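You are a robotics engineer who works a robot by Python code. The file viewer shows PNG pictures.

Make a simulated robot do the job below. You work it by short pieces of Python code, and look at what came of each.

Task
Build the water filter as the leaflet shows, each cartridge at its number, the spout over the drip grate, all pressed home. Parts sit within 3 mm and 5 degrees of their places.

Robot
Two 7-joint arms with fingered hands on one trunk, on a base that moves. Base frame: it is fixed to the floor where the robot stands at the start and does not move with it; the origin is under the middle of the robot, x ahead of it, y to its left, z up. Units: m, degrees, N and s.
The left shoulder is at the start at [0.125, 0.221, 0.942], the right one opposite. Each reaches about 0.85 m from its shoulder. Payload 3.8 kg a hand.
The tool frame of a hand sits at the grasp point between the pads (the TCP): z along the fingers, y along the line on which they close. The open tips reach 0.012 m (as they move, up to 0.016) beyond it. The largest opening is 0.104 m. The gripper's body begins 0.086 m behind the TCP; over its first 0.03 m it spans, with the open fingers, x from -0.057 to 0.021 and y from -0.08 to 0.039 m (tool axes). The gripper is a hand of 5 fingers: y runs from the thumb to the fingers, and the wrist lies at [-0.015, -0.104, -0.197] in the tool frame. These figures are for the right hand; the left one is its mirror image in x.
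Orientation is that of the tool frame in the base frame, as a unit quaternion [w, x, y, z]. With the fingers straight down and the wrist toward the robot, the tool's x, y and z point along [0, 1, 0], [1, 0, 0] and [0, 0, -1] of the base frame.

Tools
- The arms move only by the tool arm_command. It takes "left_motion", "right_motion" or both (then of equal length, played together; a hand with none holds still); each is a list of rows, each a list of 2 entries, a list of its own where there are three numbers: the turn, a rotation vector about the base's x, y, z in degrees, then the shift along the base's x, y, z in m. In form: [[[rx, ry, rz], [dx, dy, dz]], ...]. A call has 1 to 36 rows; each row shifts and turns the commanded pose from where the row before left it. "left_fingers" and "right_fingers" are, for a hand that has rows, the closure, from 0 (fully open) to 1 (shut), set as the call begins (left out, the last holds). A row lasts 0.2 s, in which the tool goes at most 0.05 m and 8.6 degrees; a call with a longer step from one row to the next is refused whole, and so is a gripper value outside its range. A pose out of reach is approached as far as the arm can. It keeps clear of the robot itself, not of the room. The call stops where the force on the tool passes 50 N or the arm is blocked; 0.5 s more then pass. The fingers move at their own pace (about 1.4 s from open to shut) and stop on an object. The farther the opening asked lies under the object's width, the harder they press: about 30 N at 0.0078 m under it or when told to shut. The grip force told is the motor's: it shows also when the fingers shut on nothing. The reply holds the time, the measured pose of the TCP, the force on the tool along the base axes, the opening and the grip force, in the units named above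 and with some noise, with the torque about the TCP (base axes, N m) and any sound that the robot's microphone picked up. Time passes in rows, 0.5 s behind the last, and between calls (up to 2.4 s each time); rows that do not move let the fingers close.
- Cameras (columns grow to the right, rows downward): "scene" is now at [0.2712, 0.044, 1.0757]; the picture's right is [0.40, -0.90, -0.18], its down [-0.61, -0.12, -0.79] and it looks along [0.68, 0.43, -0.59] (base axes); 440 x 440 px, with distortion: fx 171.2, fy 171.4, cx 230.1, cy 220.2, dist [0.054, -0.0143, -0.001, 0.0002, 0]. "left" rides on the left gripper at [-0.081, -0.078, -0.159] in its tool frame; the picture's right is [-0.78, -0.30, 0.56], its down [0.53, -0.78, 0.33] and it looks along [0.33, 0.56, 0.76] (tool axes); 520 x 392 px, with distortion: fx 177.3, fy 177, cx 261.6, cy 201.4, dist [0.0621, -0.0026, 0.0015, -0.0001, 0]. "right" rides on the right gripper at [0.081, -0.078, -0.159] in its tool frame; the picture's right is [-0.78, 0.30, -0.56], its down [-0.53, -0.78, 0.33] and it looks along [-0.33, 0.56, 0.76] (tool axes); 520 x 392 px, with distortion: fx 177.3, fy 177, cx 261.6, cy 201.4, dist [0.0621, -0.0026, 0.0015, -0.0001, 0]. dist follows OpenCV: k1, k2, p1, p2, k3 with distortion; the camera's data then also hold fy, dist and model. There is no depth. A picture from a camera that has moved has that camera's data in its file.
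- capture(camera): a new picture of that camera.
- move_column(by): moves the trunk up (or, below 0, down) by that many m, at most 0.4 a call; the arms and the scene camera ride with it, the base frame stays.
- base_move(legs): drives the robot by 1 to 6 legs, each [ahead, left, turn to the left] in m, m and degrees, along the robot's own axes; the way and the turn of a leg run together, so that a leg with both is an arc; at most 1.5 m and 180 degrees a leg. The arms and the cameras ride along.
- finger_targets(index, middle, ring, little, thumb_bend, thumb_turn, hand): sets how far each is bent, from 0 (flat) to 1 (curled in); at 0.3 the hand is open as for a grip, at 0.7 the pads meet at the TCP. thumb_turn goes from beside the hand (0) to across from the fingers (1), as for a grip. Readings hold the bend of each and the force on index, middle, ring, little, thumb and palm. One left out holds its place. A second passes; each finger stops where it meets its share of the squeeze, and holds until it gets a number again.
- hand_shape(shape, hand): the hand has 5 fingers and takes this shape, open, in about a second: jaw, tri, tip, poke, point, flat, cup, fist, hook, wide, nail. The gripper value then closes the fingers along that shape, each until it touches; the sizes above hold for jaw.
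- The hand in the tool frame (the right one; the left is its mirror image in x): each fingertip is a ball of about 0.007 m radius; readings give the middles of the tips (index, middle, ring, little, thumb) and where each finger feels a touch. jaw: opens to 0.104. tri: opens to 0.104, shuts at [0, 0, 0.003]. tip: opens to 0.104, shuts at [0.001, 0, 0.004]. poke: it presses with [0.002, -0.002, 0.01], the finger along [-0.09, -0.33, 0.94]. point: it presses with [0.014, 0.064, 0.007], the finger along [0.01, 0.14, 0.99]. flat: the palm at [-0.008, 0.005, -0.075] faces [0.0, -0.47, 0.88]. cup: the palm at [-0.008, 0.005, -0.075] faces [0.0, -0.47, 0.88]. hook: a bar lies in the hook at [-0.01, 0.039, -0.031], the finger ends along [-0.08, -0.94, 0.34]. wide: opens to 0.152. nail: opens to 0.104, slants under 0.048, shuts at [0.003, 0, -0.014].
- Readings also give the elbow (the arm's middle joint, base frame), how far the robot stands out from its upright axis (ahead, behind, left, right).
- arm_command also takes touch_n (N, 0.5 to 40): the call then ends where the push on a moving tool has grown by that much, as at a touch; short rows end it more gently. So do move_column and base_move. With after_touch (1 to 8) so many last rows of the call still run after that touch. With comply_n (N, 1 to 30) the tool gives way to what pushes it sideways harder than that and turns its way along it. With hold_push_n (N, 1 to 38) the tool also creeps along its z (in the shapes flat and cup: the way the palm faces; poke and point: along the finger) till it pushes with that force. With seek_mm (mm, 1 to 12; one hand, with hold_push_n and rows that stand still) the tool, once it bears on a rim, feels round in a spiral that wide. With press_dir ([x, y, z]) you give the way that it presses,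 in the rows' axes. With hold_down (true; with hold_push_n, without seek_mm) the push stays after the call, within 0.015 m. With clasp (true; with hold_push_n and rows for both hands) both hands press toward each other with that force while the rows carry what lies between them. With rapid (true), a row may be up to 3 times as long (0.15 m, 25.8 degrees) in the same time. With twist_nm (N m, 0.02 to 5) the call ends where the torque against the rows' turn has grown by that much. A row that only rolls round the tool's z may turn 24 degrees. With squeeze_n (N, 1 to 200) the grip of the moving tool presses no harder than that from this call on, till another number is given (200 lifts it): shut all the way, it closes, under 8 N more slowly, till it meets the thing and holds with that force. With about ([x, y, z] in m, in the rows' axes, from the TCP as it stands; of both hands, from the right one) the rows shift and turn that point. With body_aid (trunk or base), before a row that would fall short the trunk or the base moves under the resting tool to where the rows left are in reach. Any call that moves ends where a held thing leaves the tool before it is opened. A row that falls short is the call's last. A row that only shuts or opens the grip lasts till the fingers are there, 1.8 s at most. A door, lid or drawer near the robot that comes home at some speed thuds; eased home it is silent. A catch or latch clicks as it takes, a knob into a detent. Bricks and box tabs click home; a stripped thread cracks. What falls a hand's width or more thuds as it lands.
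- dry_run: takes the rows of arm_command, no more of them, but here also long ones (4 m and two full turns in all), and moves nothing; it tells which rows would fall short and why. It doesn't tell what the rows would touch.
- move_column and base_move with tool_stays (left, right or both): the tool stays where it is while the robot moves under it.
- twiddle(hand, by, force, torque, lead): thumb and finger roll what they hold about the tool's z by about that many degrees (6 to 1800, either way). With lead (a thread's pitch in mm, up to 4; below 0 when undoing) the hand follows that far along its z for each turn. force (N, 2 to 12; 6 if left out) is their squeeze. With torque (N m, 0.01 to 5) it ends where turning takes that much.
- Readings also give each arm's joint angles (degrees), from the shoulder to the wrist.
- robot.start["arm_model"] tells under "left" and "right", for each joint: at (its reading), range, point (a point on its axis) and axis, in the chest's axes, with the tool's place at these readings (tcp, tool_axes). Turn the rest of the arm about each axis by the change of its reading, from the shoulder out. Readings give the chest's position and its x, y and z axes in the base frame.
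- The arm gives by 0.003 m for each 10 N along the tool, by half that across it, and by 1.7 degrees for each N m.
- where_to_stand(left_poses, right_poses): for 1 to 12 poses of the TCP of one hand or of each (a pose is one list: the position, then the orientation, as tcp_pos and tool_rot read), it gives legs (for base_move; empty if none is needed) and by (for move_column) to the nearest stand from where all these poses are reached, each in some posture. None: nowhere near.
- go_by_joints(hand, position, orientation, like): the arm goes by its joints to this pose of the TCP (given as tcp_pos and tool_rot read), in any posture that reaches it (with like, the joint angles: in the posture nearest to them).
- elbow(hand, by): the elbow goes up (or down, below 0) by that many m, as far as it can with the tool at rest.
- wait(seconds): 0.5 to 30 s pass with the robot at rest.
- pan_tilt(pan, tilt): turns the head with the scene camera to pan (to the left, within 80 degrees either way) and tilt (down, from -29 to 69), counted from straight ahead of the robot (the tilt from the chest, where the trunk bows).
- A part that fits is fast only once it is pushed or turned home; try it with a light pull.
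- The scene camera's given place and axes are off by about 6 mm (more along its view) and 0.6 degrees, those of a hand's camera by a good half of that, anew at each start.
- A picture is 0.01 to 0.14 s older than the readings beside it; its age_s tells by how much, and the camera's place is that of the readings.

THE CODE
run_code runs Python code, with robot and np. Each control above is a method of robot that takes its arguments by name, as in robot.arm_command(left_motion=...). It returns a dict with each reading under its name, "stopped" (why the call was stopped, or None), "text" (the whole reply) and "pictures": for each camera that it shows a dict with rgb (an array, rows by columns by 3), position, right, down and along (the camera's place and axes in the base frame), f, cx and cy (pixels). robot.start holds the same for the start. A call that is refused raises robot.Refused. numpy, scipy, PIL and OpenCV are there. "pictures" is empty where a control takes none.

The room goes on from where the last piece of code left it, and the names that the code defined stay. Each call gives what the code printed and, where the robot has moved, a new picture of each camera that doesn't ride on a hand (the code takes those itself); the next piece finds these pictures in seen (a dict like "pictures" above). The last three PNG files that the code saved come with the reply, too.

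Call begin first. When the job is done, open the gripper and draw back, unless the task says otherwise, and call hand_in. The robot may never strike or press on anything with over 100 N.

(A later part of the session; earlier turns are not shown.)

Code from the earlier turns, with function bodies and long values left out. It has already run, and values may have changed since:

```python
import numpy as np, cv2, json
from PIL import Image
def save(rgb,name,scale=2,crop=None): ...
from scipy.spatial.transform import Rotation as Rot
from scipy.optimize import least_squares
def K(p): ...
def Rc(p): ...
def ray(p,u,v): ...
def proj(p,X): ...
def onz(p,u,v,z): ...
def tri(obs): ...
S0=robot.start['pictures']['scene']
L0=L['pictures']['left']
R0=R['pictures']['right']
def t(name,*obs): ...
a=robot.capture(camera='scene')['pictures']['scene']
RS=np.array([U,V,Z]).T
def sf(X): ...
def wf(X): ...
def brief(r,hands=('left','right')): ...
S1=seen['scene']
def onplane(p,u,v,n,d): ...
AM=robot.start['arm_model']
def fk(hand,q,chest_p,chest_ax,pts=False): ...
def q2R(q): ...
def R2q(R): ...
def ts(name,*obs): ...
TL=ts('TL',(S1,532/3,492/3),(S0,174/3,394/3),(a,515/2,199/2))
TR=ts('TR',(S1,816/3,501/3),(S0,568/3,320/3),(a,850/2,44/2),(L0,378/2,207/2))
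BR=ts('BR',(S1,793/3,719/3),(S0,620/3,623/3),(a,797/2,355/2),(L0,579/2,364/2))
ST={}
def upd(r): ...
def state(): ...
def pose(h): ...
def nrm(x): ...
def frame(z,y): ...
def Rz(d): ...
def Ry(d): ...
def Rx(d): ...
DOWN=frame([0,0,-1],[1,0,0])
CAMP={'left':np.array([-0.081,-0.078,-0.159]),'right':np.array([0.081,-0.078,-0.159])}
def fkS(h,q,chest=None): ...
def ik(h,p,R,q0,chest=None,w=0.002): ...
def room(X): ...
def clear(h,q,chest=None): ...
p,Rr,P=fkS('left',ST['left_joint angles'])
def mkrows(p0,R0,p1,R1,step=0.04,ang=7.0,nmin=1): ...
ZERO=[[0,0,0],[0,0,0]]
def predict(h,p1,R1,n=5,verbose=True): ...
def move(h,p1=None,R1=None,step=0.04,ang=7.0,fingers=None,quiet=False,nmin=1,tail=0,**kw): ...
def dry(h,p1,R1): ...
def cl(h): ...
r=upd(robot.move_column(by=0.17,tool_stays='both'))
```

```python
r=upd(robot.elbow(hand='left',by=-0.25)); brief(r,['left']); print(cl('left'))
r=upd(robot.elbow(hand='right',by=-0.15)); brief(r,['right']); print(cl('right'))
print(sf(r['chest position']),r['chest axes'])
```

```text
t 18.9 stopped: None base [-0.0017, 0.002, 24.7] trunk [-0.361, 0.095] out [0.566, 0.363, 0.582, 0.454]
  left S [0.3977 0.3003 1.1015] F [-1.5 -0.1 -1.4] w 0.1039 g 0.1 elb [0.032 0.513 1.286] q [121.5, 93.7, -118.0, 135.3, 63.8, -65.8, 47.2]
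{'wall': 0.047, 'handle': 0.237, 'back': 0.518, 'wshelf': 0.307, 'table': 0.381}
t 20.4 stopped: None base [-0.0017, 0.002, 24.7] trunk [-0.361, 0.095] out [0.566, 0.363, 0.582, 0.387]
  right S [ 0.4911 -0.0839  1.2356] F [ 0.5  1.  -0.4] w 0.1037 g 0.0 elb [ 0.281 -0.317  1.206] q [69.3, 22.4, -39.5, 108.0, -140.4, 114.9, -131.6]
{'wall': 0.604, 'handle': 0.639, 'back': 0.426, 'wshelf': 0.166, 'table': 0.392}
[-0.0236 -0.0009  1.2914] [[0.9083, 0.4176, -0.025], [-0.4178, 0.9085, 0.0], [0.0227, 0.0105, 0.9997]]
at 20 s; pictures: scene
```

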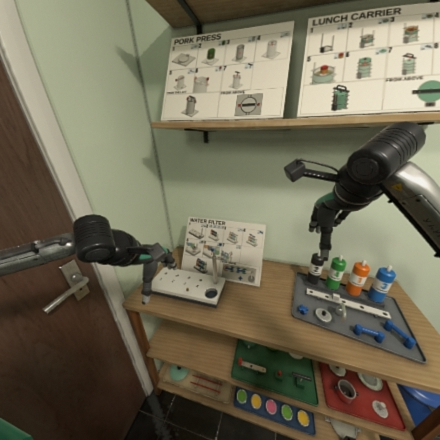

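```python
def jpath(h,q1,n=12):
    q0=np.array(ST[h+'_joint angles']); w={}
    for s in np.linspace(0,1,n):
        q=q0+(np.array(q1)-q0)*s; p,Rr,P=fkS(h,q)
        for k,d in clear(h,q).items(): w[k]=float(min(w.get(k,9),d))
        print(round(s,2),p.round(2),P[3].round(2),P[5].round(2))
    print(w)
q,ep,er=ik('left',np.array([0.36,0.22,0.95]),Rz(-20)@DOWN,[10,15,-20,115,20,-30,0],w=0.01); print(q,ep,er,clear('left',q))
jpath('left',q)
```

```text
[-15.7508  34.5168   1.1439 135.1378  32.8647 -74.0557   4.6608] 0.00016265832194713403 0.009838804194077727 {'wall': np.float64(0.174), 'handle': np.float64(0.219), 'back': np.float64(0.554), 'wshelf': np.float64(0.429), 'table': np.float64(0.253)}
0.0 [0.4 0.3 1.1] [0.03 0.51 1.28] [0.29 0.31 1.3 ]
0.09 [0.4  0.29 1.1 ] [0.05 0.51 1.29] [0.3  0.29 1.3 ]
0.18 [0.41 0.26 1.09] [0.08 0.51 1.29] [0.31 0.26 1.29]
0.27 [0.41 0.23 1.08] [0.11 0.5  1.28] [0.31 0.24 1.28]
0.36 [0.41 0.19 1.07] [0.13 0.49 1.26] [0.31 0.21 1.27]
0.45 [0.41 0.16 1.06] [0.14 0.48 1.23] [0.31 0.19 1.26]
0.55 [0.4  0.13 1.05] [0.14 0.47 1.19] [0.3  0.18 1.25]
0.64 [0.4  0.12 1.05] [0.13 0.45 1.15] [0.3  0.18 1.23]
0.73 [0.4  0.12 1.03] [0.11 0.44 1.11] [0.3  0.19 1.22]
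0.82 [0.4  0.13 1.02] [0.07 0.42 1.08] [0.29 0.21 1.2 ]
0.91 [0.39 0.17 0.99] [0.03 0.4  1.06] [0.29 0.24 1.18]
1.0 [0.36 0.22 0.95] [-0.03  0.39  1.05] [0.27 0.27 1.15]
{'wall': 0.047, 'handle': 0.118, 'back': 0.51, 'wshelf': 0.306, 'table': 0.253}
at 20 s; pictures: none, as the robot has not moved
```

```python
def gbj(h,p,R,like=None):
    kw={} if like is None else {'like':[float(x) for x in like]}
    r=upd(robot.go_by_joints(hand=h,position=wf(p).tolist(),orientation=R2q(RS@R),**kw)); brief(r,[h]); print(cl(h)); return r
gbj('left',[0.36,0.22,0.95],Rz(-20)@DOWN,q)
```

```text
t 25.1 stopped: None base [-0.0017, 0.002, 24.7] trunk [-0.361, 0.095] out [0.566, 0.363, 0.466, 0.387]
  left S [0.3599 0.2188 0.9504] F [-0.6 -0.4 -0.1] w 0.1039 g 0.0 elb [-0.024  0.392  1.054] q [-16.1, 35.6, 1.1, 135.7, 33.3, -73.6, 5.3]
{'wall': 0.169, 'handle': 0.218, 'back': 0.555, 'wshelf': 0.43, 'table': 0.255}
at 25 s; pictures: scene
```

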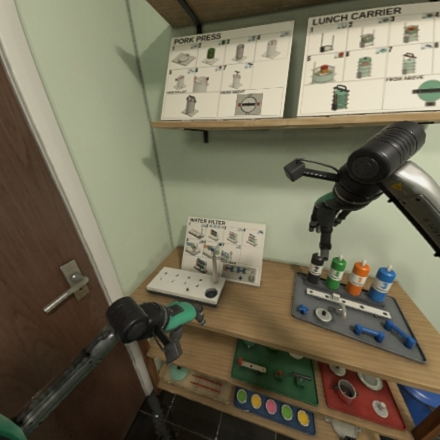

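```python
r=upd(robot.base_move(legs=[[0.14,0.07,0]])); brief(r); print(cl('left'),cl('right'))
r=upd(robot.hand_shape(shape='fist',hand='right'))
e1=nrm(TR-TL); e2=nrm((BR-TR)-e1*((BR-TR)@e1)); nL=np.cross(e2,e1); 
if nL[0]>0: nL=-nL
print(e1,e2,nL,np.linalg.norm(TR-TL),np.linalg.norm(BR-TR))
CAMR={'right':np.array([[-0.78,0.30,-0.56],[-0.53,-0.78,0.33],[-0.33,0.56,0.76]]).T,'left':np.array([[-0.78,-0.30,0.56],[0.53,-0.78,0.33],[0.33,0.56,0.76]]).T}
Rt0=q2R(robot.start['right_tool_rot']); CAMR['right']=Rt0.T@Rc(R0); CAMR['left']=q2R(robot.start['left_tool_rot']).T@Rc(L0)
def vcam(h,p,R):
    c=dict(R0); c.pop('rgb'); M=RS@R@CAMR[h]; c['position']=wf(p+R@CAMP[h]); c['right'],c['down'],c['along']=M.T; return c
def pS(c,X): return proj(c,np.atleast_2d(X)@RS.T)
import itertools
FIST=np.array(list(itertools.product([-0.058,0.028],[-0.052,0.041],[-0.129,-0.012])))
def leafpt(a_,b_): return TL+e1*a_+e2*b_
def planleaf(a_,b_,yaw,pitch,gap=0.035,pix=(150,200)):
    R=Rz(yaw)@Ry(-pitch)@DOWN; T=leafpt(a_,b_)
    d=R@CAMR['right']@np.array([(pix[0]-261.6)/177,(pix[1]-201)/177,1]); d=nrm(d)
    for s in np.arange(0.1,0.5,0.005):
        p=T-d*s-R@CAMP['right']; H=p+FIST@R.T
        if ((H-TL)@nL).min()>gap and H[:,2].min()>0.87: break
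    return p,R,s,np.degrees(np.arccos(-d@nL))
for yaw in (-10,10,30):
  for pitch in (10,30,45):
    p,Rr,s,an=planleaf(0.31,0.09,yaw,pitch); q,me,w=predict('right',p,Rr,n=2,verbose=False)
    print(yaw,pitch,p.round(3),round(s,3),round(an),q.round(0),round(me,3),w['wshelf'])
```

```text
t 27.2 stopped: None base [0.0917, 0.1208, 24.7] trunk [-0.361, 0.095] out [0.568, 0.379, 0.467, 0.386]
  left S [0.4965 0.2922 0.9503] F [-1.1 -0.2  0.1] w 0.1039 g 0.0 elb [0.112 0.463 1.054] q [-16.1, 35.6, 1.1, 135.7, 33.3, -73.6, 5.3]
  right S [ 0.6277 -0.0134  1.2347] F [ 0.3 -0.1  0.4] w 0.1037 g 0.1 elb [ 0.417 -0.246  1.208] q [69.4, 22.3, -39.6, 107.9, -140.4, 115.0, -131.7]
{'wall': 0.098, 'handle': 0.096, 'back': 0.418, 'wshelf': 0.322, 'table': 0.215} {'wall': 0.531, 'handle': 0.592, 'back': 0.288, 'wshelf': 0.044, 'table': 0.347}
[ 0.0674 -0.9977 -0.0074] [-0.4922 -0.0268 -0.8701] [-0.8679 -0.0623  0.4929] 0.4128517698818659 0.3060630402595924
-10 10 [0.818 0.04  1.042] 0.24 31 [  68.    6.  -60.   59. -163.   71. -123.] 0.0 0.056
-10 30 [0.815 0.044 1.019] 0.215 12 [  85.   12. -108.   70. -163.   63.  -78.] 0.0 0.104
-10 45 [0.822 0.046 1.005] 0.195 6 [  94.   -2. -139.   66. -163.   66.  -47.] 0.0 0.131
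10 10 [0.837 0.028 1.081] 0.285 34 [  68.    9.  -50.   58. -150.   62. -153.] 0.0 0.033
10 30 [0.832 0.032 1.038] 0.245 17 [  98.   18. -124.   74. -163.   36.  -73.] 0.0 0.089
10 45 [0.83  0.034 1.02 ] 0.23 13 [  36.    9.  -27.   71. -163.   18. -171.] 0.053 0.122
30 10 [0.857 0.009 1.138] 0.35 42 [  97.   19.  -97.   53.  -90.   41. -171.] 0.02 0.002
30 30 [0.838 0.005 1.078] 0.305 31 [  63.   28.  -59.   71. -127.   29. -171.] 0.0 0.067
30 45 [0.832 0.005 1.045] 0.285 31 [  52.   30.  -58.   73. -153.    7. -152.] 0.0 0.108
at 29 s; pictures: scene
```

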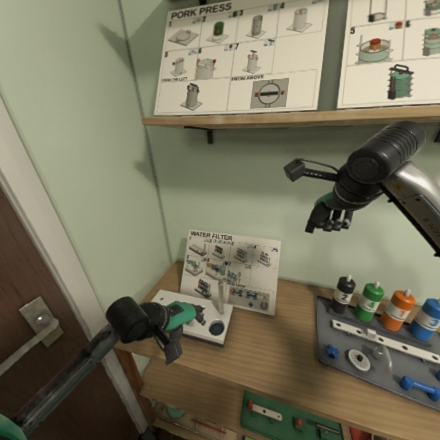

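```python
Rr=Rz(10)@Ry(-45)@DOWN
q,me,w=predict('right',[0.66,-0.03,1.10],Rr)
move('right',[0.62,-0.03,1.14],DOWN)
move('right',[0.66,-0.03,1.10],Rr); print(cl('right'))
q0=np.array(ST['right_joint angles'])
q,ep,er=ik('right',np.array([0.66,-0.03,1.10]),Rr,[q0[0],q0[1],q0[2],q0[3],q0[4]+180,-q0[5],q0[6]+180]); print(q,ep,er)
jpath('right',q)
```

```text
pred right [ 132.   18. -146.  126. -163.   71.  -42.] err 0.0623 {'wall': 0.526, 'handle': 0.491, 'back': 0.299, 'wshelf': 0.073, 'table': 0.311}
right at [ 0.6198 -0.0284  1.1415] err mm [-0.2  1.6  1.5] deg 0.2 F [ 0.   0.3 -0.2] w 0.0963 g 0.1 q [64.7, 37.7, -54.2, 115.7, -136.5, 98.1, -121.7] | stop: None
  >> right joints allow a turn about the tool's z of: [310.0, -40.0]
right at [ 0.6435 -0.0302  1.1176] err mm [-16.5  -0.2  17.6] deg 18.0 F [-0.2  0.5  1. ] w 0.0963 g 0.0 q [71.8, 54.4, -79.8, 128.0, -163.8, 69.2, -102.2] | stop: None
  >> right hand out of reach, approached as far as the arm can: row 5 (row 5: joint 5 at its end (1 is at the shoulder); short by 0.006 m and 5.0 degrees) / right joints allow a turn about the tool's z of: [330.0, -50.0]
{'wall': 0.567, 'handle': 0.54, 'back': 0.318, 'wshelf': 0.173, 'table': 0.361}
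[ 62.0196  56.7258 -84.197  126.2471 -17.9706 -59.3739  91.8081] 4.099529083723052e-06 0.001321431252137048
0.0 [ 0.64 -0.03  1.12] [ 0.34 -0.37  1.24] [ 0.46 -0.07  1.24]
0.09 [0.61 0.03 1.1 ] [ 0.33 -0.37  1.24] [ 0.46 -0.07  1.24]
0.18 [0.57 0.08 1.1 ] [ 0.33 -0.37  1.23] [ 0.46 -0.07  1.23]
0.27 [0.54 0.12 1.13] [ 0.33 -0.37  1.23] [ 0.46 -0.07  1.22]
0.36 [0.53 0.13 1.16] [ 0.33 -0.37  1.23] [ 0.46 -0.07  1.22]
0.45 [0.54 0.14 1.2 ] [ 0.33 -0.37  1.22] [ 0.46 -0.07  1.21]
0.55 [0.56 0.12 1.22] [ 0.33 -0.37  1.22] [ 0.46 -0.07  1.2 ]
0.64 [0.59 0.1  1.23] [ 0.32 -0.38  1.22] [ 0.46 -0.08  1.19]
0.73 [0.62 0.07 1.21] [ 0.32 -0.38  1.22] [ 0.46 -0.08  1.19]
0.82 [0.65 0.04 1.18] [ 0.32 -0.38  1.21] [ 0.46 -0.08  1.18]
0.91 [0.66 0.   1.15] [ 0.32 -0.38  1.21] [ 0.45 -0.08  1.17]
1.0 [ 0.66 -0.03  1.1 ] [ 0.31 -0.38  1.21] [ 0.45 -0.08  1.17]
{'wall': 0.544, 'handle': 0.507, 'back': 0.318, 'wshelf': 0.164, 'table': 0.277}
at 32 s; pictures: scene
```

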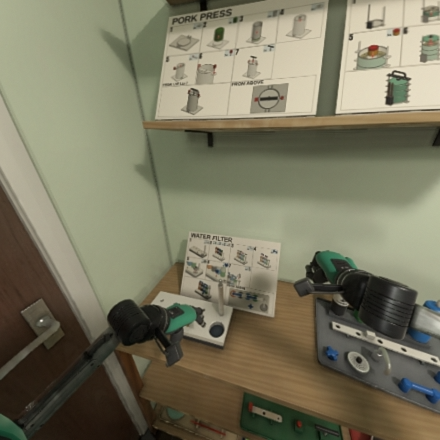

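```python
Rr=Rz(10)@Ry(-35)@DOWN; pt=np.array([0.69,-0.04,1.11])
q,ep,er=ik('right',pt,Rr,[45,40,-55,120,-18,-59,70]); print(q,ep,er)
jpath('right',q,8)
gbj('right',pt,Rr,q)
```

```text
[ 45.6333  49.367  -55.2975 120.5833   4.6312 -57.0785  62.8832] 2.2900756095007572e-06 0.000768820678986043
0.0 [ 0.64 -0.03  1.12] [ 0.34 -0.37  1.24] [ 0.46 -0.07  1.24]
0.14 [0.59 0.07 1.11] [ 0.34 -0.37  1.23] [ 0.47 -0.07  1.24]
0.29 [0.54 0.13 1.16] [ 0.33 -0.37  1.22] [ 0.47 -0.07  1.24]
0.43 [0.55 0.14 1.24] [ 0.33 -0.36  1.2 ] [ 0.48 -0.07  1.23]
0.57 [0.6  0.1  1.29] [ 0.33 -0.36  1.19] [ 0.48 -0.07  1.23]
0.71 [0.67 0.05 1.27] [ 0.32 -0.36  1.18] [ 0.49 -0.08  1.22]
0.86 [ 0.7  -0.01  1.2 ] [ 0.32 -0.36  1.17] [ 0.49 -0.08  1.22]
1.0 [ 0.69 -0.04  1.11] [ 0.31 -0.36  1.16] [ 0.5  -0.09  1.21]
{'wall': 0.544, 'handle': 0.52, 'back': 0.283, 'wshelf': 0.143, 'table': 0.32}
t 36.2 stopped: None base [0.0914, 0.1205, 24.7] trunk [-0.369, 0.087] out [0.569, 0.379, 0.465, 0.497]
  right S [ 0.6908 -0.0396  1.1108] F [ 0.2  0.8 -0.4] w 0.0963 g 0.1 elb [ 0.309 -0.357  1.152] q [43.3, 47.8, -52.6, 120.3, 4.7, -57.2, 60.5]
{'wall': 0.586, 'handle': 0.556, 'back': 0.284, 'wshelf': 0.176, 'table': 0.33}
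at 36 s; pictures: scene
```

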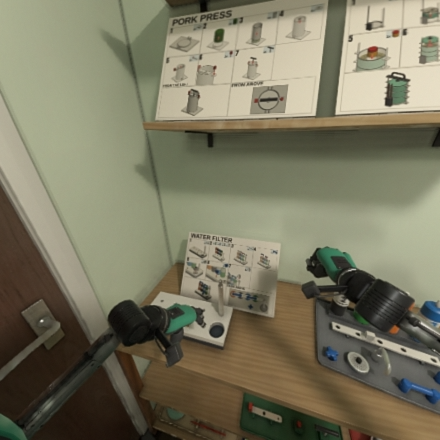

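```python
PICS={}
def cap(cam,name=None,n=1):
    ps=[robot.capture(camera=cam)['pictures'][cam] for _ in range(n)]
    p=dict(ps[-1])
    if n>1: p['rgb']=np.mean([np.asarray(x['rgb'],float) for x in ps],0).round().astype(np.uint8)
    if cam!='scene': p['tool']=pose(cam)
    p['cam']=cam
    if name: PICS[name]=p
    return p
def rect(p,O,ea,eb,ra,rb,res):
    A,B=np.meshgrid(np.arange(ra[0],ra[1],res),np.arange(rb[0],rb[1],res))
    X=np.array(O)+A[...,None]*np.array(ea)+B[...,None]*np.array(eb)
    Xc=(X@RS.T-np.array(p['position']))@Rc(p); x=Xc[...,0]/Xc[...,2]; y=Xc[...,1]/Xc[...,2]; r2=x*x+y*y
    k1,k2,p1,p2,k3=p['dist']; f=1+k1*r2+k2*r2*r2+k3*r2**3
    xd=x*f+2*p1*x*y+p2*(r2+2*x*x); yd=y*f+p1*(r2+2*y*y)+2*p2*x*y
    mx=(xd*p['f']+p['cx']); my=(yd*p['fy']+p['cy']); bad=(Xc[...,2]<0.01)|(r2>5); mx[bad]=-10
    return cv2.remap(np.asarray(p['rgb']),mx.astype(np.float32),my.astype(np.float32),cv2.INTER_LANCZOS4)
def put(im,name,gain=1.0): Image.fromarray(np.clip(im.astype(float)*gain,0,255).astype(np.uint8)).save(name)
p,Rr,s,an=planleaf(0.30,0.13,-5,40,gap=0.04,pix=(160,200)); print(p,s,an)
predict('right',p,Rr)
move('right',p+nL*0.06,Rr); move('right',p,Rr,step=0.02,touch_n=5)
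c=cap('right','leafR',3); save(c['rgb'],'r.png',2); put(rect(c,TL,e1,e2,(0.1,0.43),(-0.01,0.32),0.0003),'rect.png',1.2)
```

```text
[0.7941 0.0593 0.9773] 0.2150000000000001 2.2379605008851664
pred right [ 45.  10. -62.  71. -34. -56.  84.] err 0.0 {'wall': 0.446, 'handle': 0.445, 'back': 0.187, 'wshelf': 0.198, 'table': 0.204}
right at [0.7398 0.0554 1.0069] err mm [-2.2 -0.2  0. ] deg 0.4 F [-1.   0.6  0.6] w 0.0963 g 0.0 q [39.8, 16.5, -62.0, 89.5, -32.2, -65.2, 77.9] | stop: None
  >> right joints allow a turn about the tool's z of: [80.0, -90.0]
right at [0.7957 0.0595 0.9749] err mm [ 1.7  0.2 -2.4] deg 0.3 F [ 1.1 -0.4  0. ] w 0.0963 g 0.0 q [44.7, 9.7, -62.2, 70.3, -34.0, -55.2, 84.0] | stop: None
  >> right joints allow a turn about the tool's z of: [70.0, -90.0]
at 40 s; pictures: scene, r.png, rect.png
```

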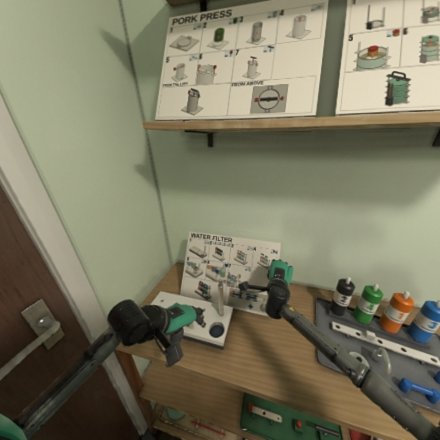

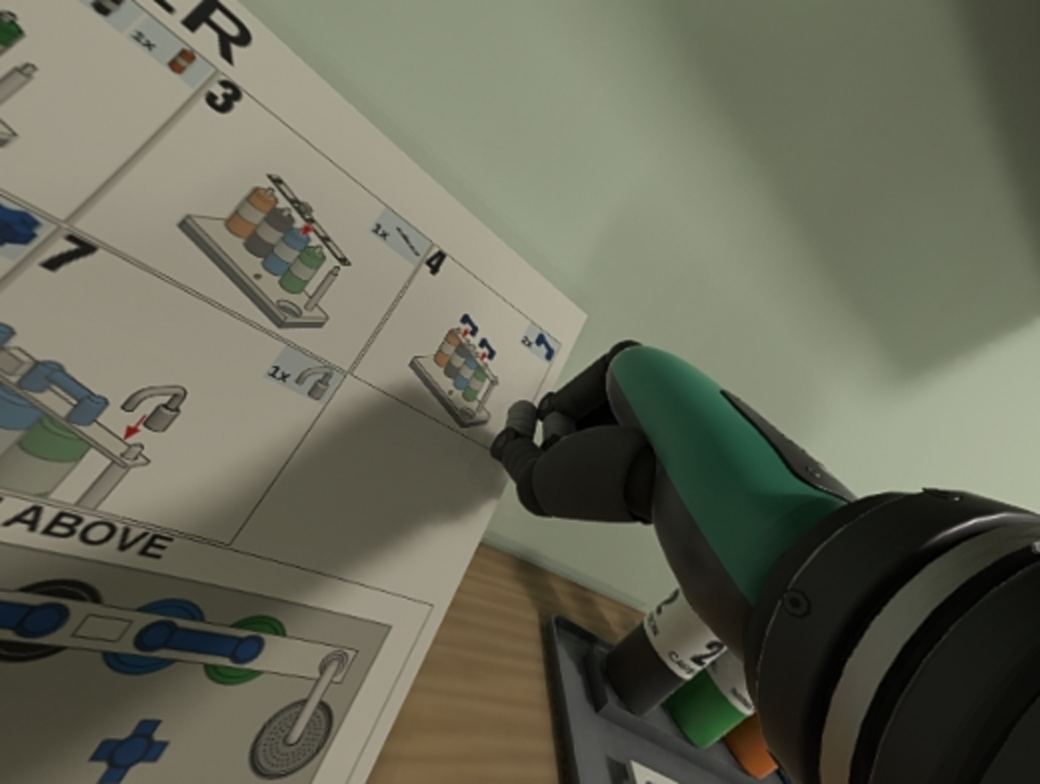

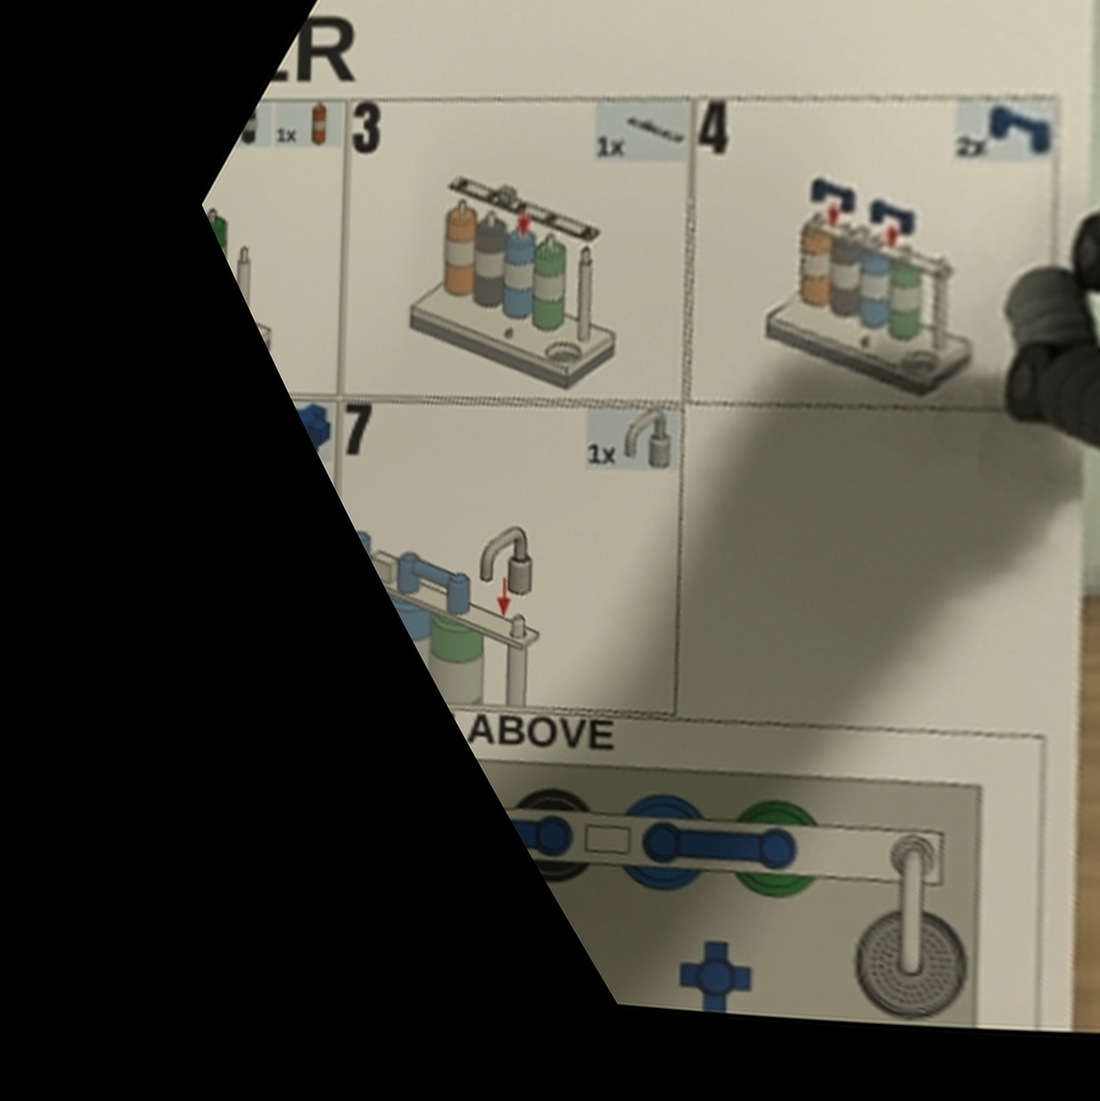

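```python
POST=np.array([0.657,0.24,1.012])
def handpts(h,p,R,shape=FIST):
    s=1 if h=='right' else -1
    H=shape*np.array([s,1,1]); 
    return p+H@R.T
def postclear(h,p,R):
    seg=np.linspace(POST*[1,1,0.82],POST,20); s=1 if h=='right' else -1
    out=[]
    for c_,rad in [(CAMP[h],0.035),(np.array([-0.015*s,-0.104,-0.197]),0.06),(np.array([-0.015*s,-0.06,-0.14]),0.05),(np.array([-0.015*s,-0.01,-0.07]),0.065),(np.array([0.04*s,-0.09,-0.19]),0.03)]:
        out.append(np.linalg.norm(seg-(p+R@c_),axis=1).min()-rad-0.008)
    return np.round(out,3)
for (a_,b_) in [(0.10,0.10),(0.10,0.17)]:
  for yaw,pitch in [(0,20),(15,20),(10,10),(10,30)]:
    p,Rr,s,an=planleaf(a_,b_,yaw,pitch,gap=0.04,pix=(160,200)); q,me,w=predict('right',p,Rr,n=2,verbose=False)
    print(a_,b_,yaw,pitch,p.round(3),round(s,3),round(an),q.round(0),round(me,3),w['wshelf'],postclear('right',p,Rr),(p+Rr@CAMP['right']).round(2))
```

```text
0.1 0.1 0 20 [0.799 0.254 1.033] 0.245 21 [ 77. -22. -90.  30.  23. -53.  76.] 0.017 0.174 [0.13  0.105 0.08  0.064 0.14 ] [0.67 0.34 1.16]
0.1 0.1 15 20 [0.806 0.241 1.06 ] 0.28 25 [ 68. -18. -54.  37.   7. -47.  44.] 0.0 0.142 [0.134 0.138 0.114 0.092 0.158] [0.66 0.29 1.18]
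0.1 0.1 10 10 [0.81  0.246 1.072] 0.285 32 [ 85. -22. -89.  23.  52. -48.  49.] 0.019 0.105 [0.174 0.171 0.145 0.112 0.196] [0.69 0.31 1.21]
0.1 0.1 10 30 [0.803 0.248 1.031] 0.25 15 [ 61. -18. -60.  39. -15. -45.  66.] 0.0 0.208 [0.091 0.08  0.059 0.057 0.105] [0.64 0.3  1.13]
0.1 0.17 0 20 [0.764 0.252 0.973] 0.245 21 [ 69. -22. -89.  32.  13. -54.  82.] 0.005 0.238 [0.084 0.056 0.014 0.005 0.09 ] [0.64 0.33 1.1 ]
0.1 0.17 15 20 [0.772 0.24  0.999] 0.28 25 [ 58. -13. -60.  48.   1. -49.  52.] 0.0 0.209 [0.079 0.086 0.05  0.03  0.103] [0.63 0.28 1.12]
0.1 0.17 10 10 [0.776 0.244 1.011] 0.285 32 [ 73. -22. -71.  27.  25. -51.  51.] 0.0 0.166 [0.113 0.111 0.077 0.048 0.134] [0.66 0.31 1.15]
0.1 0.17 10 30 [0.769 0.246 0.97 ] 0.25 15 [ 53. -15. -64.  45. -22. -46.  73.] 0.0 0.275 [ 0.052  0.044 -0.     0.001  0.065] [0.61 0.3  1.07]
at 40 s; pictures: none, as the robot has not moved
```

```python
p,Rr=pose('right'); move('right',[0.68,-0.02,1.06],Rr)
def planleafL(a_,b_,yaw,pitch,gap=0.04,pix=(400,200)):
    R=Rz(yaw)@Ry(-pitch)@DOWN; T=leafpt(a_,b_)
    d=R@CAMR['left']@np.array([(pix[0]-261.6)/177,(pix[1]-201)/177,1]); d=nrm(d)
    for s in np.arange(0.1,0.5,0.005):
        p=T-d*s-R@CAMP['left']; H=handpts('left',p,R)
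        if ((H-TL)@nL).min()>gap and H[:,2].min()>0.87: break
    return p,R,s,np.degrees(np.arccos(-d@nL))
for yaw,pitch in [(5,40),(15,40),(20,35)]:
    p,Rr,s,an=planleafL(0.09,0.13,yaw,pitch); q,me,w=predict('left',p,Rr,n=4,verbose=False)
    print(yaw,pitch,p.round(3),round(s,3),round(an),q.round(0),round(me,3),w,postclear('left',p,Rr),(p+Rr@CAMP['left']).round(2))
```

```text
right at [ 0.6766 -0.0202  1.0632] err mm [-3.4 -0.2  3.2] deg 0.0 F [-0.6 -0.1 -1.2] w 0.0963 g 0.1 q [33.8, 34.7, -57.3, 116.1, -25.0, -71.7, 73.0] | stop: None
  >> right joints allow a turn about the tool's z of: [110.0, -290.0]
5 40 [0.781 0.496 0.996] 0.225 13 [ 17.  30.   2.  78.  35. -19.  -8.] 0.0 {'wall': 0.082, 'handle': 0.052, 'back': 0.199, 'wshelf': 0.284, 'table': 0.222} [0.13  0.207 0.207 0.204 0.183] [0.63 0.4  1.07]
15 40 [0.772 0.489 0.987] 0.21 5 [ 15.  16.  10.  83.   5. -23.   8.] 0.0 {'wall': 0.11, 'handle': 0.09, 'back': 0.206, 'wshelf': 0.292, 'table': 0.213} [0.096 0.167 0.175 0.185 0.145] [0.64 0.37 1.06]
20 35 [0.766 0.486 0.988] 0.21 9 [ 16.  15.   9.  86.  -6. -33.  19.] 0.0 {'wall': 0.111, 'handle': 0.092, 'back': 0.204, 'wshelf': 0.278, 'table': 0.221} [0.09  0.156 0.166 0.179 0.136] [0.65 0.36 1.07]
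at 42 s; pictures: scene
```

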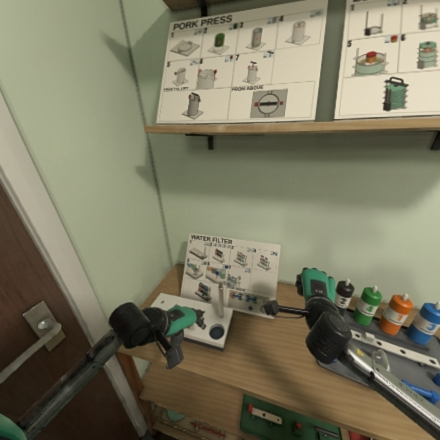

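```python
upd(robot.hand_shape(shape='fist',hand='left'))
def staged(h,p1,R1,n=3,minc=0.03,**kw):
    p0,R0=pose(h); rv=Rot.from_matrix(R1@R0.T).as_rotvec(); p1=np.array(p1,float)
    for i in range(1,n+1):
        r=move(h,p0+(p1-p0)*i/n,Rot.from_rotvec(rv*i/n).as_matrix()@R0,quiet=(i<n),**kw); c_=cl(h)
        if r['stopped'] or min(c_.values())<minc: print('HALT',i,c_,ST[h+'_joint angles']); return False
    print(c_); return True
p,Rr,s,an=planleafL(0.09,0.13,15,40)
if staged('left',p+nL*0.06,Rr,4):
    move('left',p,Rr,step=0.02,touch_n=5); print(cl('left'))
    c=cap('left','leafL',4); save(c['rgb'],'l.png',2); put(rect(c,TL,e1,e2,(-0.01,0.25),(-0.01,0.32),0.0003),'rect.png',1.2)
```

```text
>> left joints allow a turn about the tool's z of: [210.0, -80.0]
  >> left joints allow a turn about the tool's z of: [210.0, -50.0]
  >> left joints allow a turn about the tool's z of: [210.0, -50.0]
left at [0.719  0.4863 1.0157] err mm [-1.1  1.1 -1.2] deg 0.4 F [ 0.1 -0.   0.8] w 0.0001 g 0.1 q [5.1, 18.4, 12.2, 99.3, 5.6, -30.3, 11.7] | stop: None
  >> left joints allow a turn about the tool's z of: [40.0, -30.0]
{'wall': 0.117, 'handle': 0.089, 'back': 0.258, 'wshelf': 0.272, 'table': 0.237}
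left at [0.7748 0.4892 0.985 ] err mm [ 2.6  0.3 -2.3] deg 0.3 F [ 0.1  0.  -0.1] w 0.0001 g 0.0 q [15.6, 17.2, 8.8, 82.3, 3.9, -22.8, 10.9] | stop: None
  >> left joints allow a turn about the tool's z of: [30.0, -30.0]
{'wall': 0.114, 'handle': 0.096, 'back': 0.204, 'wshelf': 0.296, 'table': 0.211}
at 51 s; pictures: scene, l.png, rect.png
```

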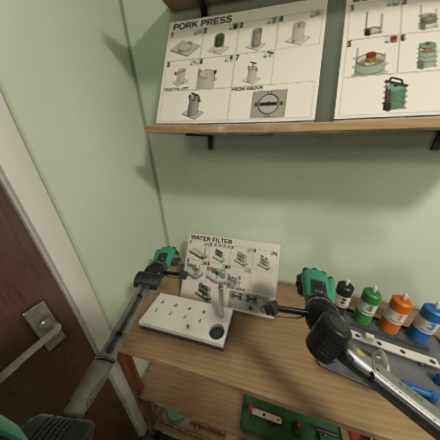

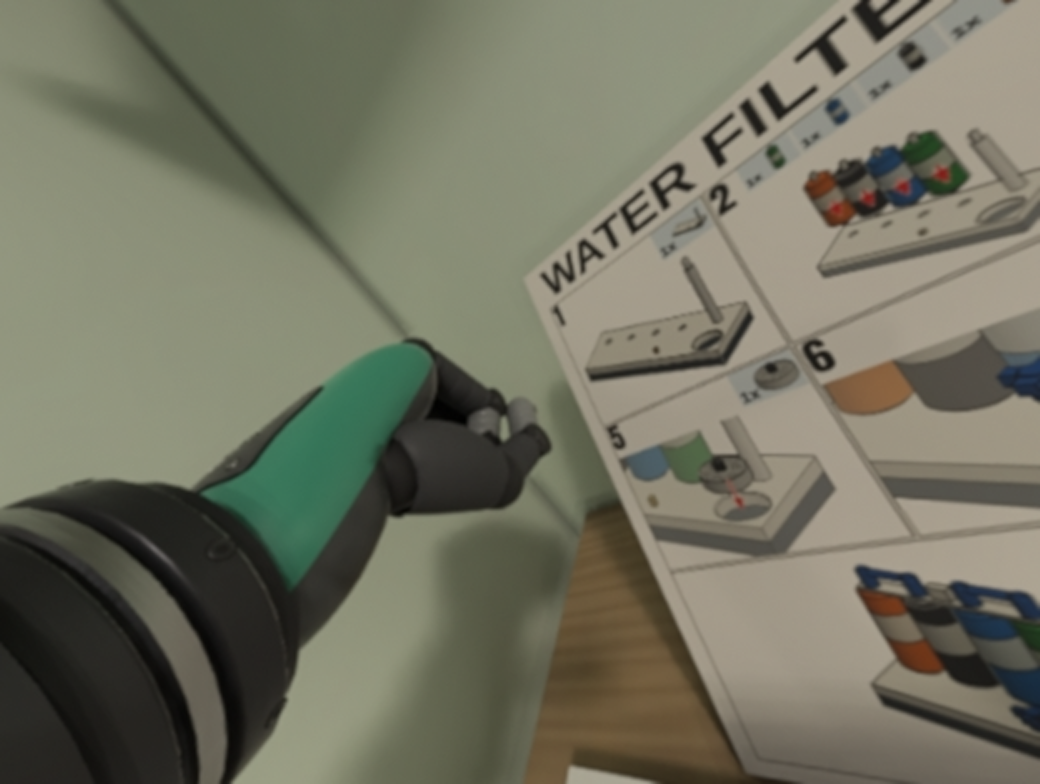

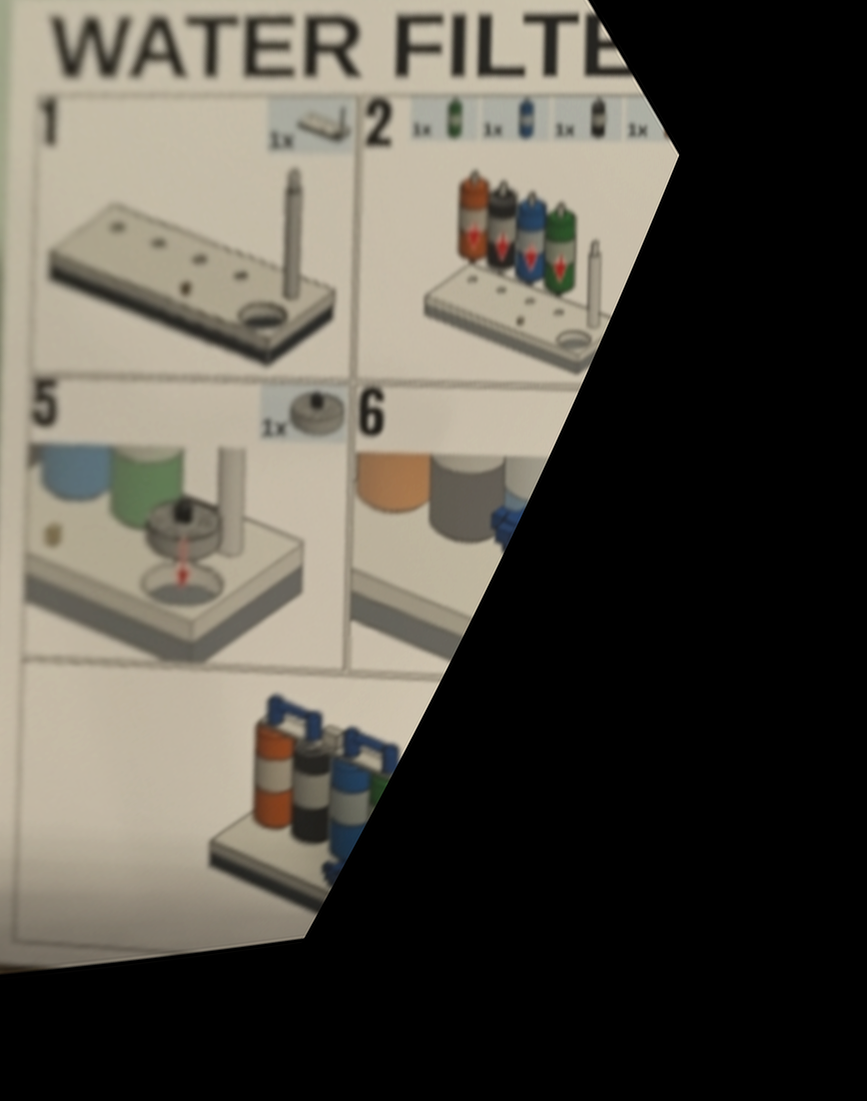

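```python
Rr=Rz(5)@Ry(-25)@DOWN; p=np.array([0.735,0.44,0.955]); print(postclear('left',p,Rr),((handpts('left',p,Rr)-TL)@nL).min()); predict('left',p,Rr)
if staged('left',p,Rr,2,step=0.02):
    c=cap('left','leafL2',4); save(c['rgb'],'l.png',2); put(rect(c,TL,e1,e2,(0.0,0.40),(0.1,0.32),0.0003),'rect.png',1.2)
```

```text
[0.088 0.168 0.155 0.142 0.145] 0.053691063702339135
pred left [ 12.  26.   1.  90.  21. -39.   6.] err 0.0 {'wall': 0.119, 'handle': 0.079, 'back': 0.208, 'wshelf': 0.283, 'table': 0.201}
  >> left joints allow a turn about the tool's z of: [30.0, -60.0]
left at [0.7332 0.4416 0.9562] err mm [-1.8  1.6  1.2] deg 0.4 F [-0.6 -0.5  0.5] w 0.0001 g 0.0 q [11.3, 27.4, 0.6, 90.1, 21.1, -38.5, 6.9] | stop: None
  >> left joints allow a turn about the tool's z of: [130.0, -180.0]
{'wall': 0.134, 'handle': 0.075, 'back': 0.227, 'wshelf': 0.285, 'table': 0.201}
at 53 s; pictures: scene, l.png, rect.png
```

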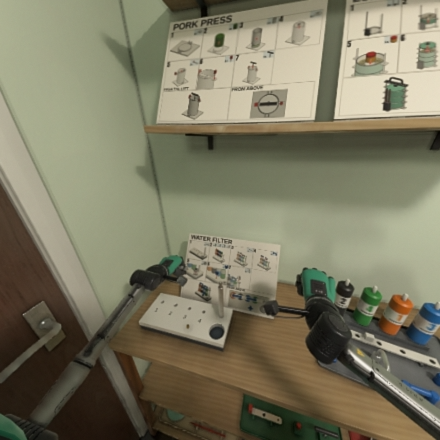

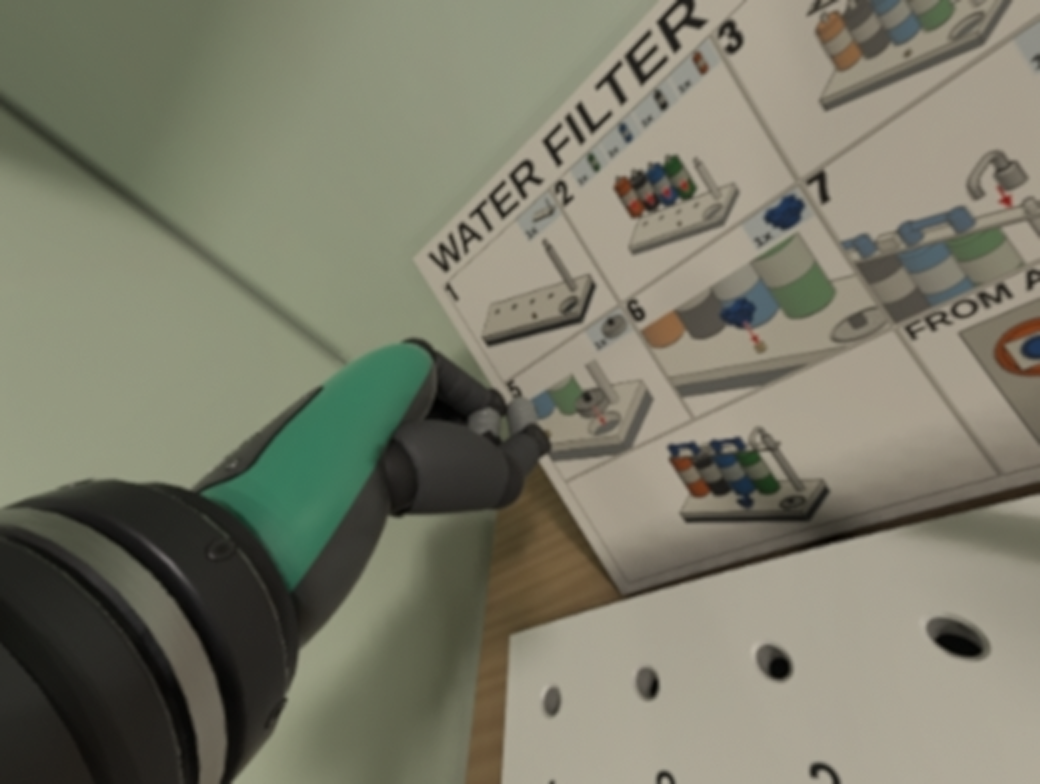

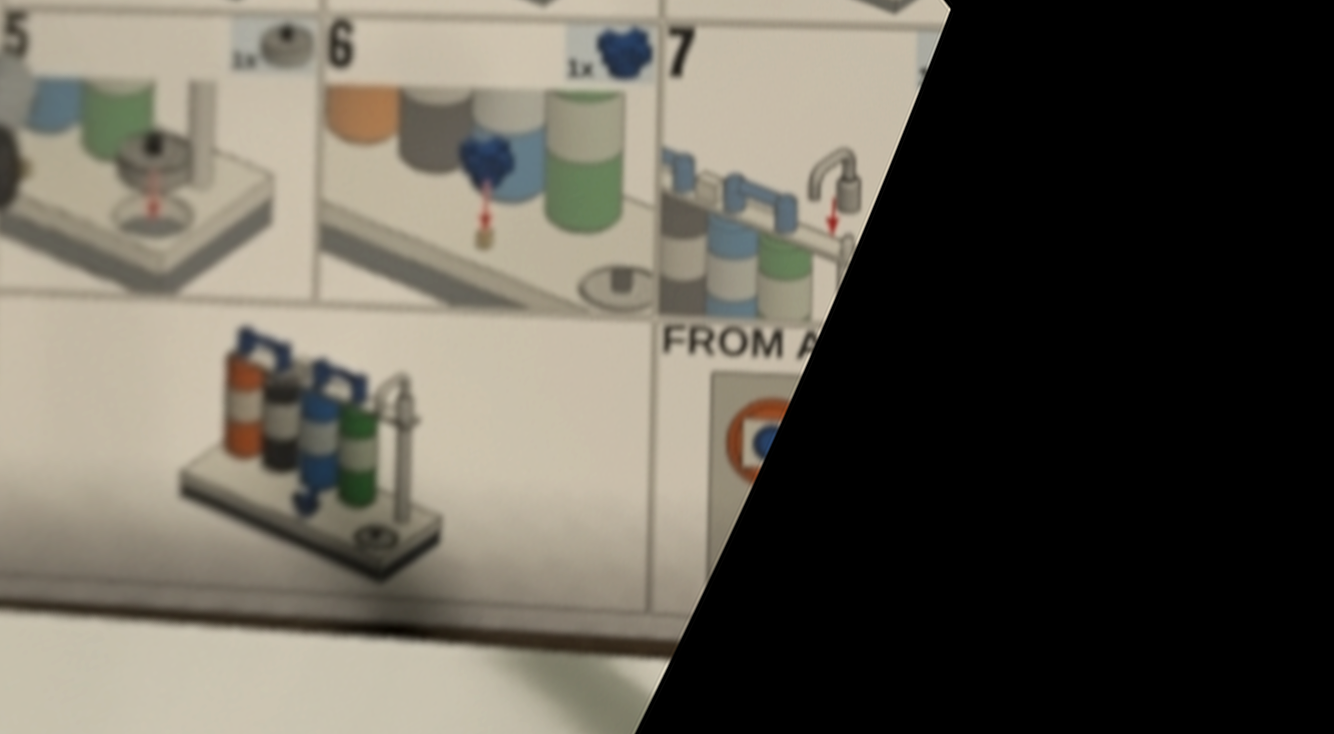

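```python
import io,contextlib
_move=move
def move(h,p1=None,R1=None,step=0.04,ang=7.0,fingers=None,quiet=False,nmin=1,tail=0,**kw):
    p0,R0=pose(h)
    p1=p0 if p1 is None else np.array(p1,float); R1=R0 if R1 is None else R1
    rows=mkrows(p0,R0,p1,R1,step,ang,nmin)+[ZERO]*tail
    while rows:
        args={h+'_motion':rows[:36]}; rows=rows[36:]
        if fingers is not None: args[h+'_fingers']=fingers
        r=upd(robot.arm_command(**args,**kw))
        if r['stopped']: break
    p,R=pose(h)
    if not quiet or r['stopped']:
        print(h,'at',p,'err',((p-p1)*1000).round(1),round(np.degrees(Rot.from_matrix(R@R1.T).magnitude()),1),'F',sf(r[h+'_contact_force']).round(1),'w',r[h+'_gripper_width'],'g',r[h+'_finger_force'],'q',np.round(r[h+'_joint angles']).astype(int).tolist(),('| STOP: '+r['stopped']) if r['stopped'] else '')
    extra(r); return r
def extra(r):
    ex=[l for l in r['text'].split('\n') if not any(l.startswith(x) for x in ('time_s','left_','right_','trunk tr','robot x','stands out','chest ','head pan','left joints allow','right joints allow'))]
    if ex: print('  >>',' / '.join(ex))
views=[([0.68,0.49,0.90],DOWN),([0.66,0.47,0.90],Rz(35)@DOWN),([0.62,0.50,0.90],Rz(10)@Ry(15)@DOWN),([0.66,0.47,0.93],Rz(-12)@Rx(-15)@DOWN),([0.62,0.42,0.90],Rz(10)@Rx(15)@Ry(-10)@DOWN)]
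for i,(p,Rr) in enumerate(views):
    q,me,w=predict('left',p,Rr,n=3); pc=postclear('left',np.array(p),Rr); print(pc)
    if min(w.values())<0.035 or pc.min()<0.02: print('skip'); continue
    if not staged('left',p,Rr,2,step=0.03): break
    state(); cap('left','bL%d'%i,3)
ks=[k for k in PICS if k.startswith('bL')]
def mosaic(ims,name,cols=2,scale=1):
    ims=[cv2.resize(np.asarray(i),None,fx=scale,fy=scale,interpolation=cv2.INTER_CUBIC) for i in ims]
    H=max(i.shape[0] for i in ims); W=max(i.shape[1] for i in ims); rows=(len(ims)+cols-1)//cols
    M=np.zeros((rows*H,cols*W,3),np.uint8)
    for k,i in enumerate(ims): M[(k//cols)*H:(k//cols)*H+i.shape[0],(k%cols)*W:(k%cols)*W+i.shape[1]]=i
    put(M,name)
mosaic([PICS[k]['rgb'] for k in ks],'m.png',2,1.2)
```

```text
pred left [ 18.  36.  -3.  78.  39. -59.  -5.] err 0.0 {'wall': 0.07, 'handle': 0.041, 'back': 0.23, 'wshelf': 0.27, 'table': 0.165}
[0.141 0.222 0.211 0.192 0.196]
left at [0.68   0.4887 0.8998] err [ 0.  -1.3 -0.2] 0.4 F [ 0.2 -0.5 -0.5] w 0.0001 g 0.0 q [18, 37, -4, 79, 40, -58, -4] 
{'wall': 0.072, 'handle': 0.04, 'back': 0.236, 'wshelf': 0.272, 'table': 0.163}
pred left [ 14.  27.  -2.  90.   5. -72.  38.] err 0.0 {'wall': 0.098, 'handle': 0.049, 'back': 0.242, 'wshelf': 0.273, 'table': 0.165}
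[0.086 0.153 0.159 0.164 0.134]
left at [0.6598 0.4702 0.8989] err [-0.2  0.2 -1.1] 0.6 F [-0.1 -0.4  0.3] w 0.0001 g 0.0 q [14, 27, -3, 90, 5, -73, 39] 
{'wall': 0.123, 'handle': 0.077, 'back': 0.252, 'wshelf': 0.273, 'table': 0.165}
pred left [ 17.  36.   0.  83.  33. -78.   6.] err 0.0 {'wall': 0.069, 'handle': 0.041, 'back': 0.257, 'wshelf': 0.253, 'table': 0.165}
[0.15  0.232 0.222 0.205 0.206]
left at [0.6198 0.4997 0.902 ] err [-0.2 -0.3  2. ] 0.2 F [-0.5  0.1 -0.4] w 0.0001 g 0.1 q [16, 37, 0, 83, 34, -78, 6] 
{'wall': 0.071, 'handle': 0.04, 'back': 0.266, 'wshelf': 0.254, 'table': 0.166}
pred left [ 20.  34.   7.  74.  58. -72. -24.] err 0.0 {'wall': 0.019, 'handle': 0.026, 'back': 0.249, 'wshelf': 0.251, 'table': 0.178}
[0.2   0.275 0.242 0.191 0.256]
skip
pred left [ -2.  30.  -7. 107.  -2. -61.  24.] err 0.0 {'wall': 0.1, 'handle': 0.045, 'back': 0.281, 'wshelf': 0.271, 'table': 0.156}
[0.086 0.149 0.13  0.11  0.13 ]
left at [0.6213 0.4208 0.9001] err [1.3 0.8 0.1] 0.4 F [-0.1  0.2 -0.3] w 0.0001 g 0.0 q [-1, 30, -8, 106, -2, -61, 24] 
{'wall': 0.125, 'handle': 0.08, 'back': 0.306, 'wshelf': 0.325, 'table': 0.155}
at 63 s; pictures: scene, m.png
```

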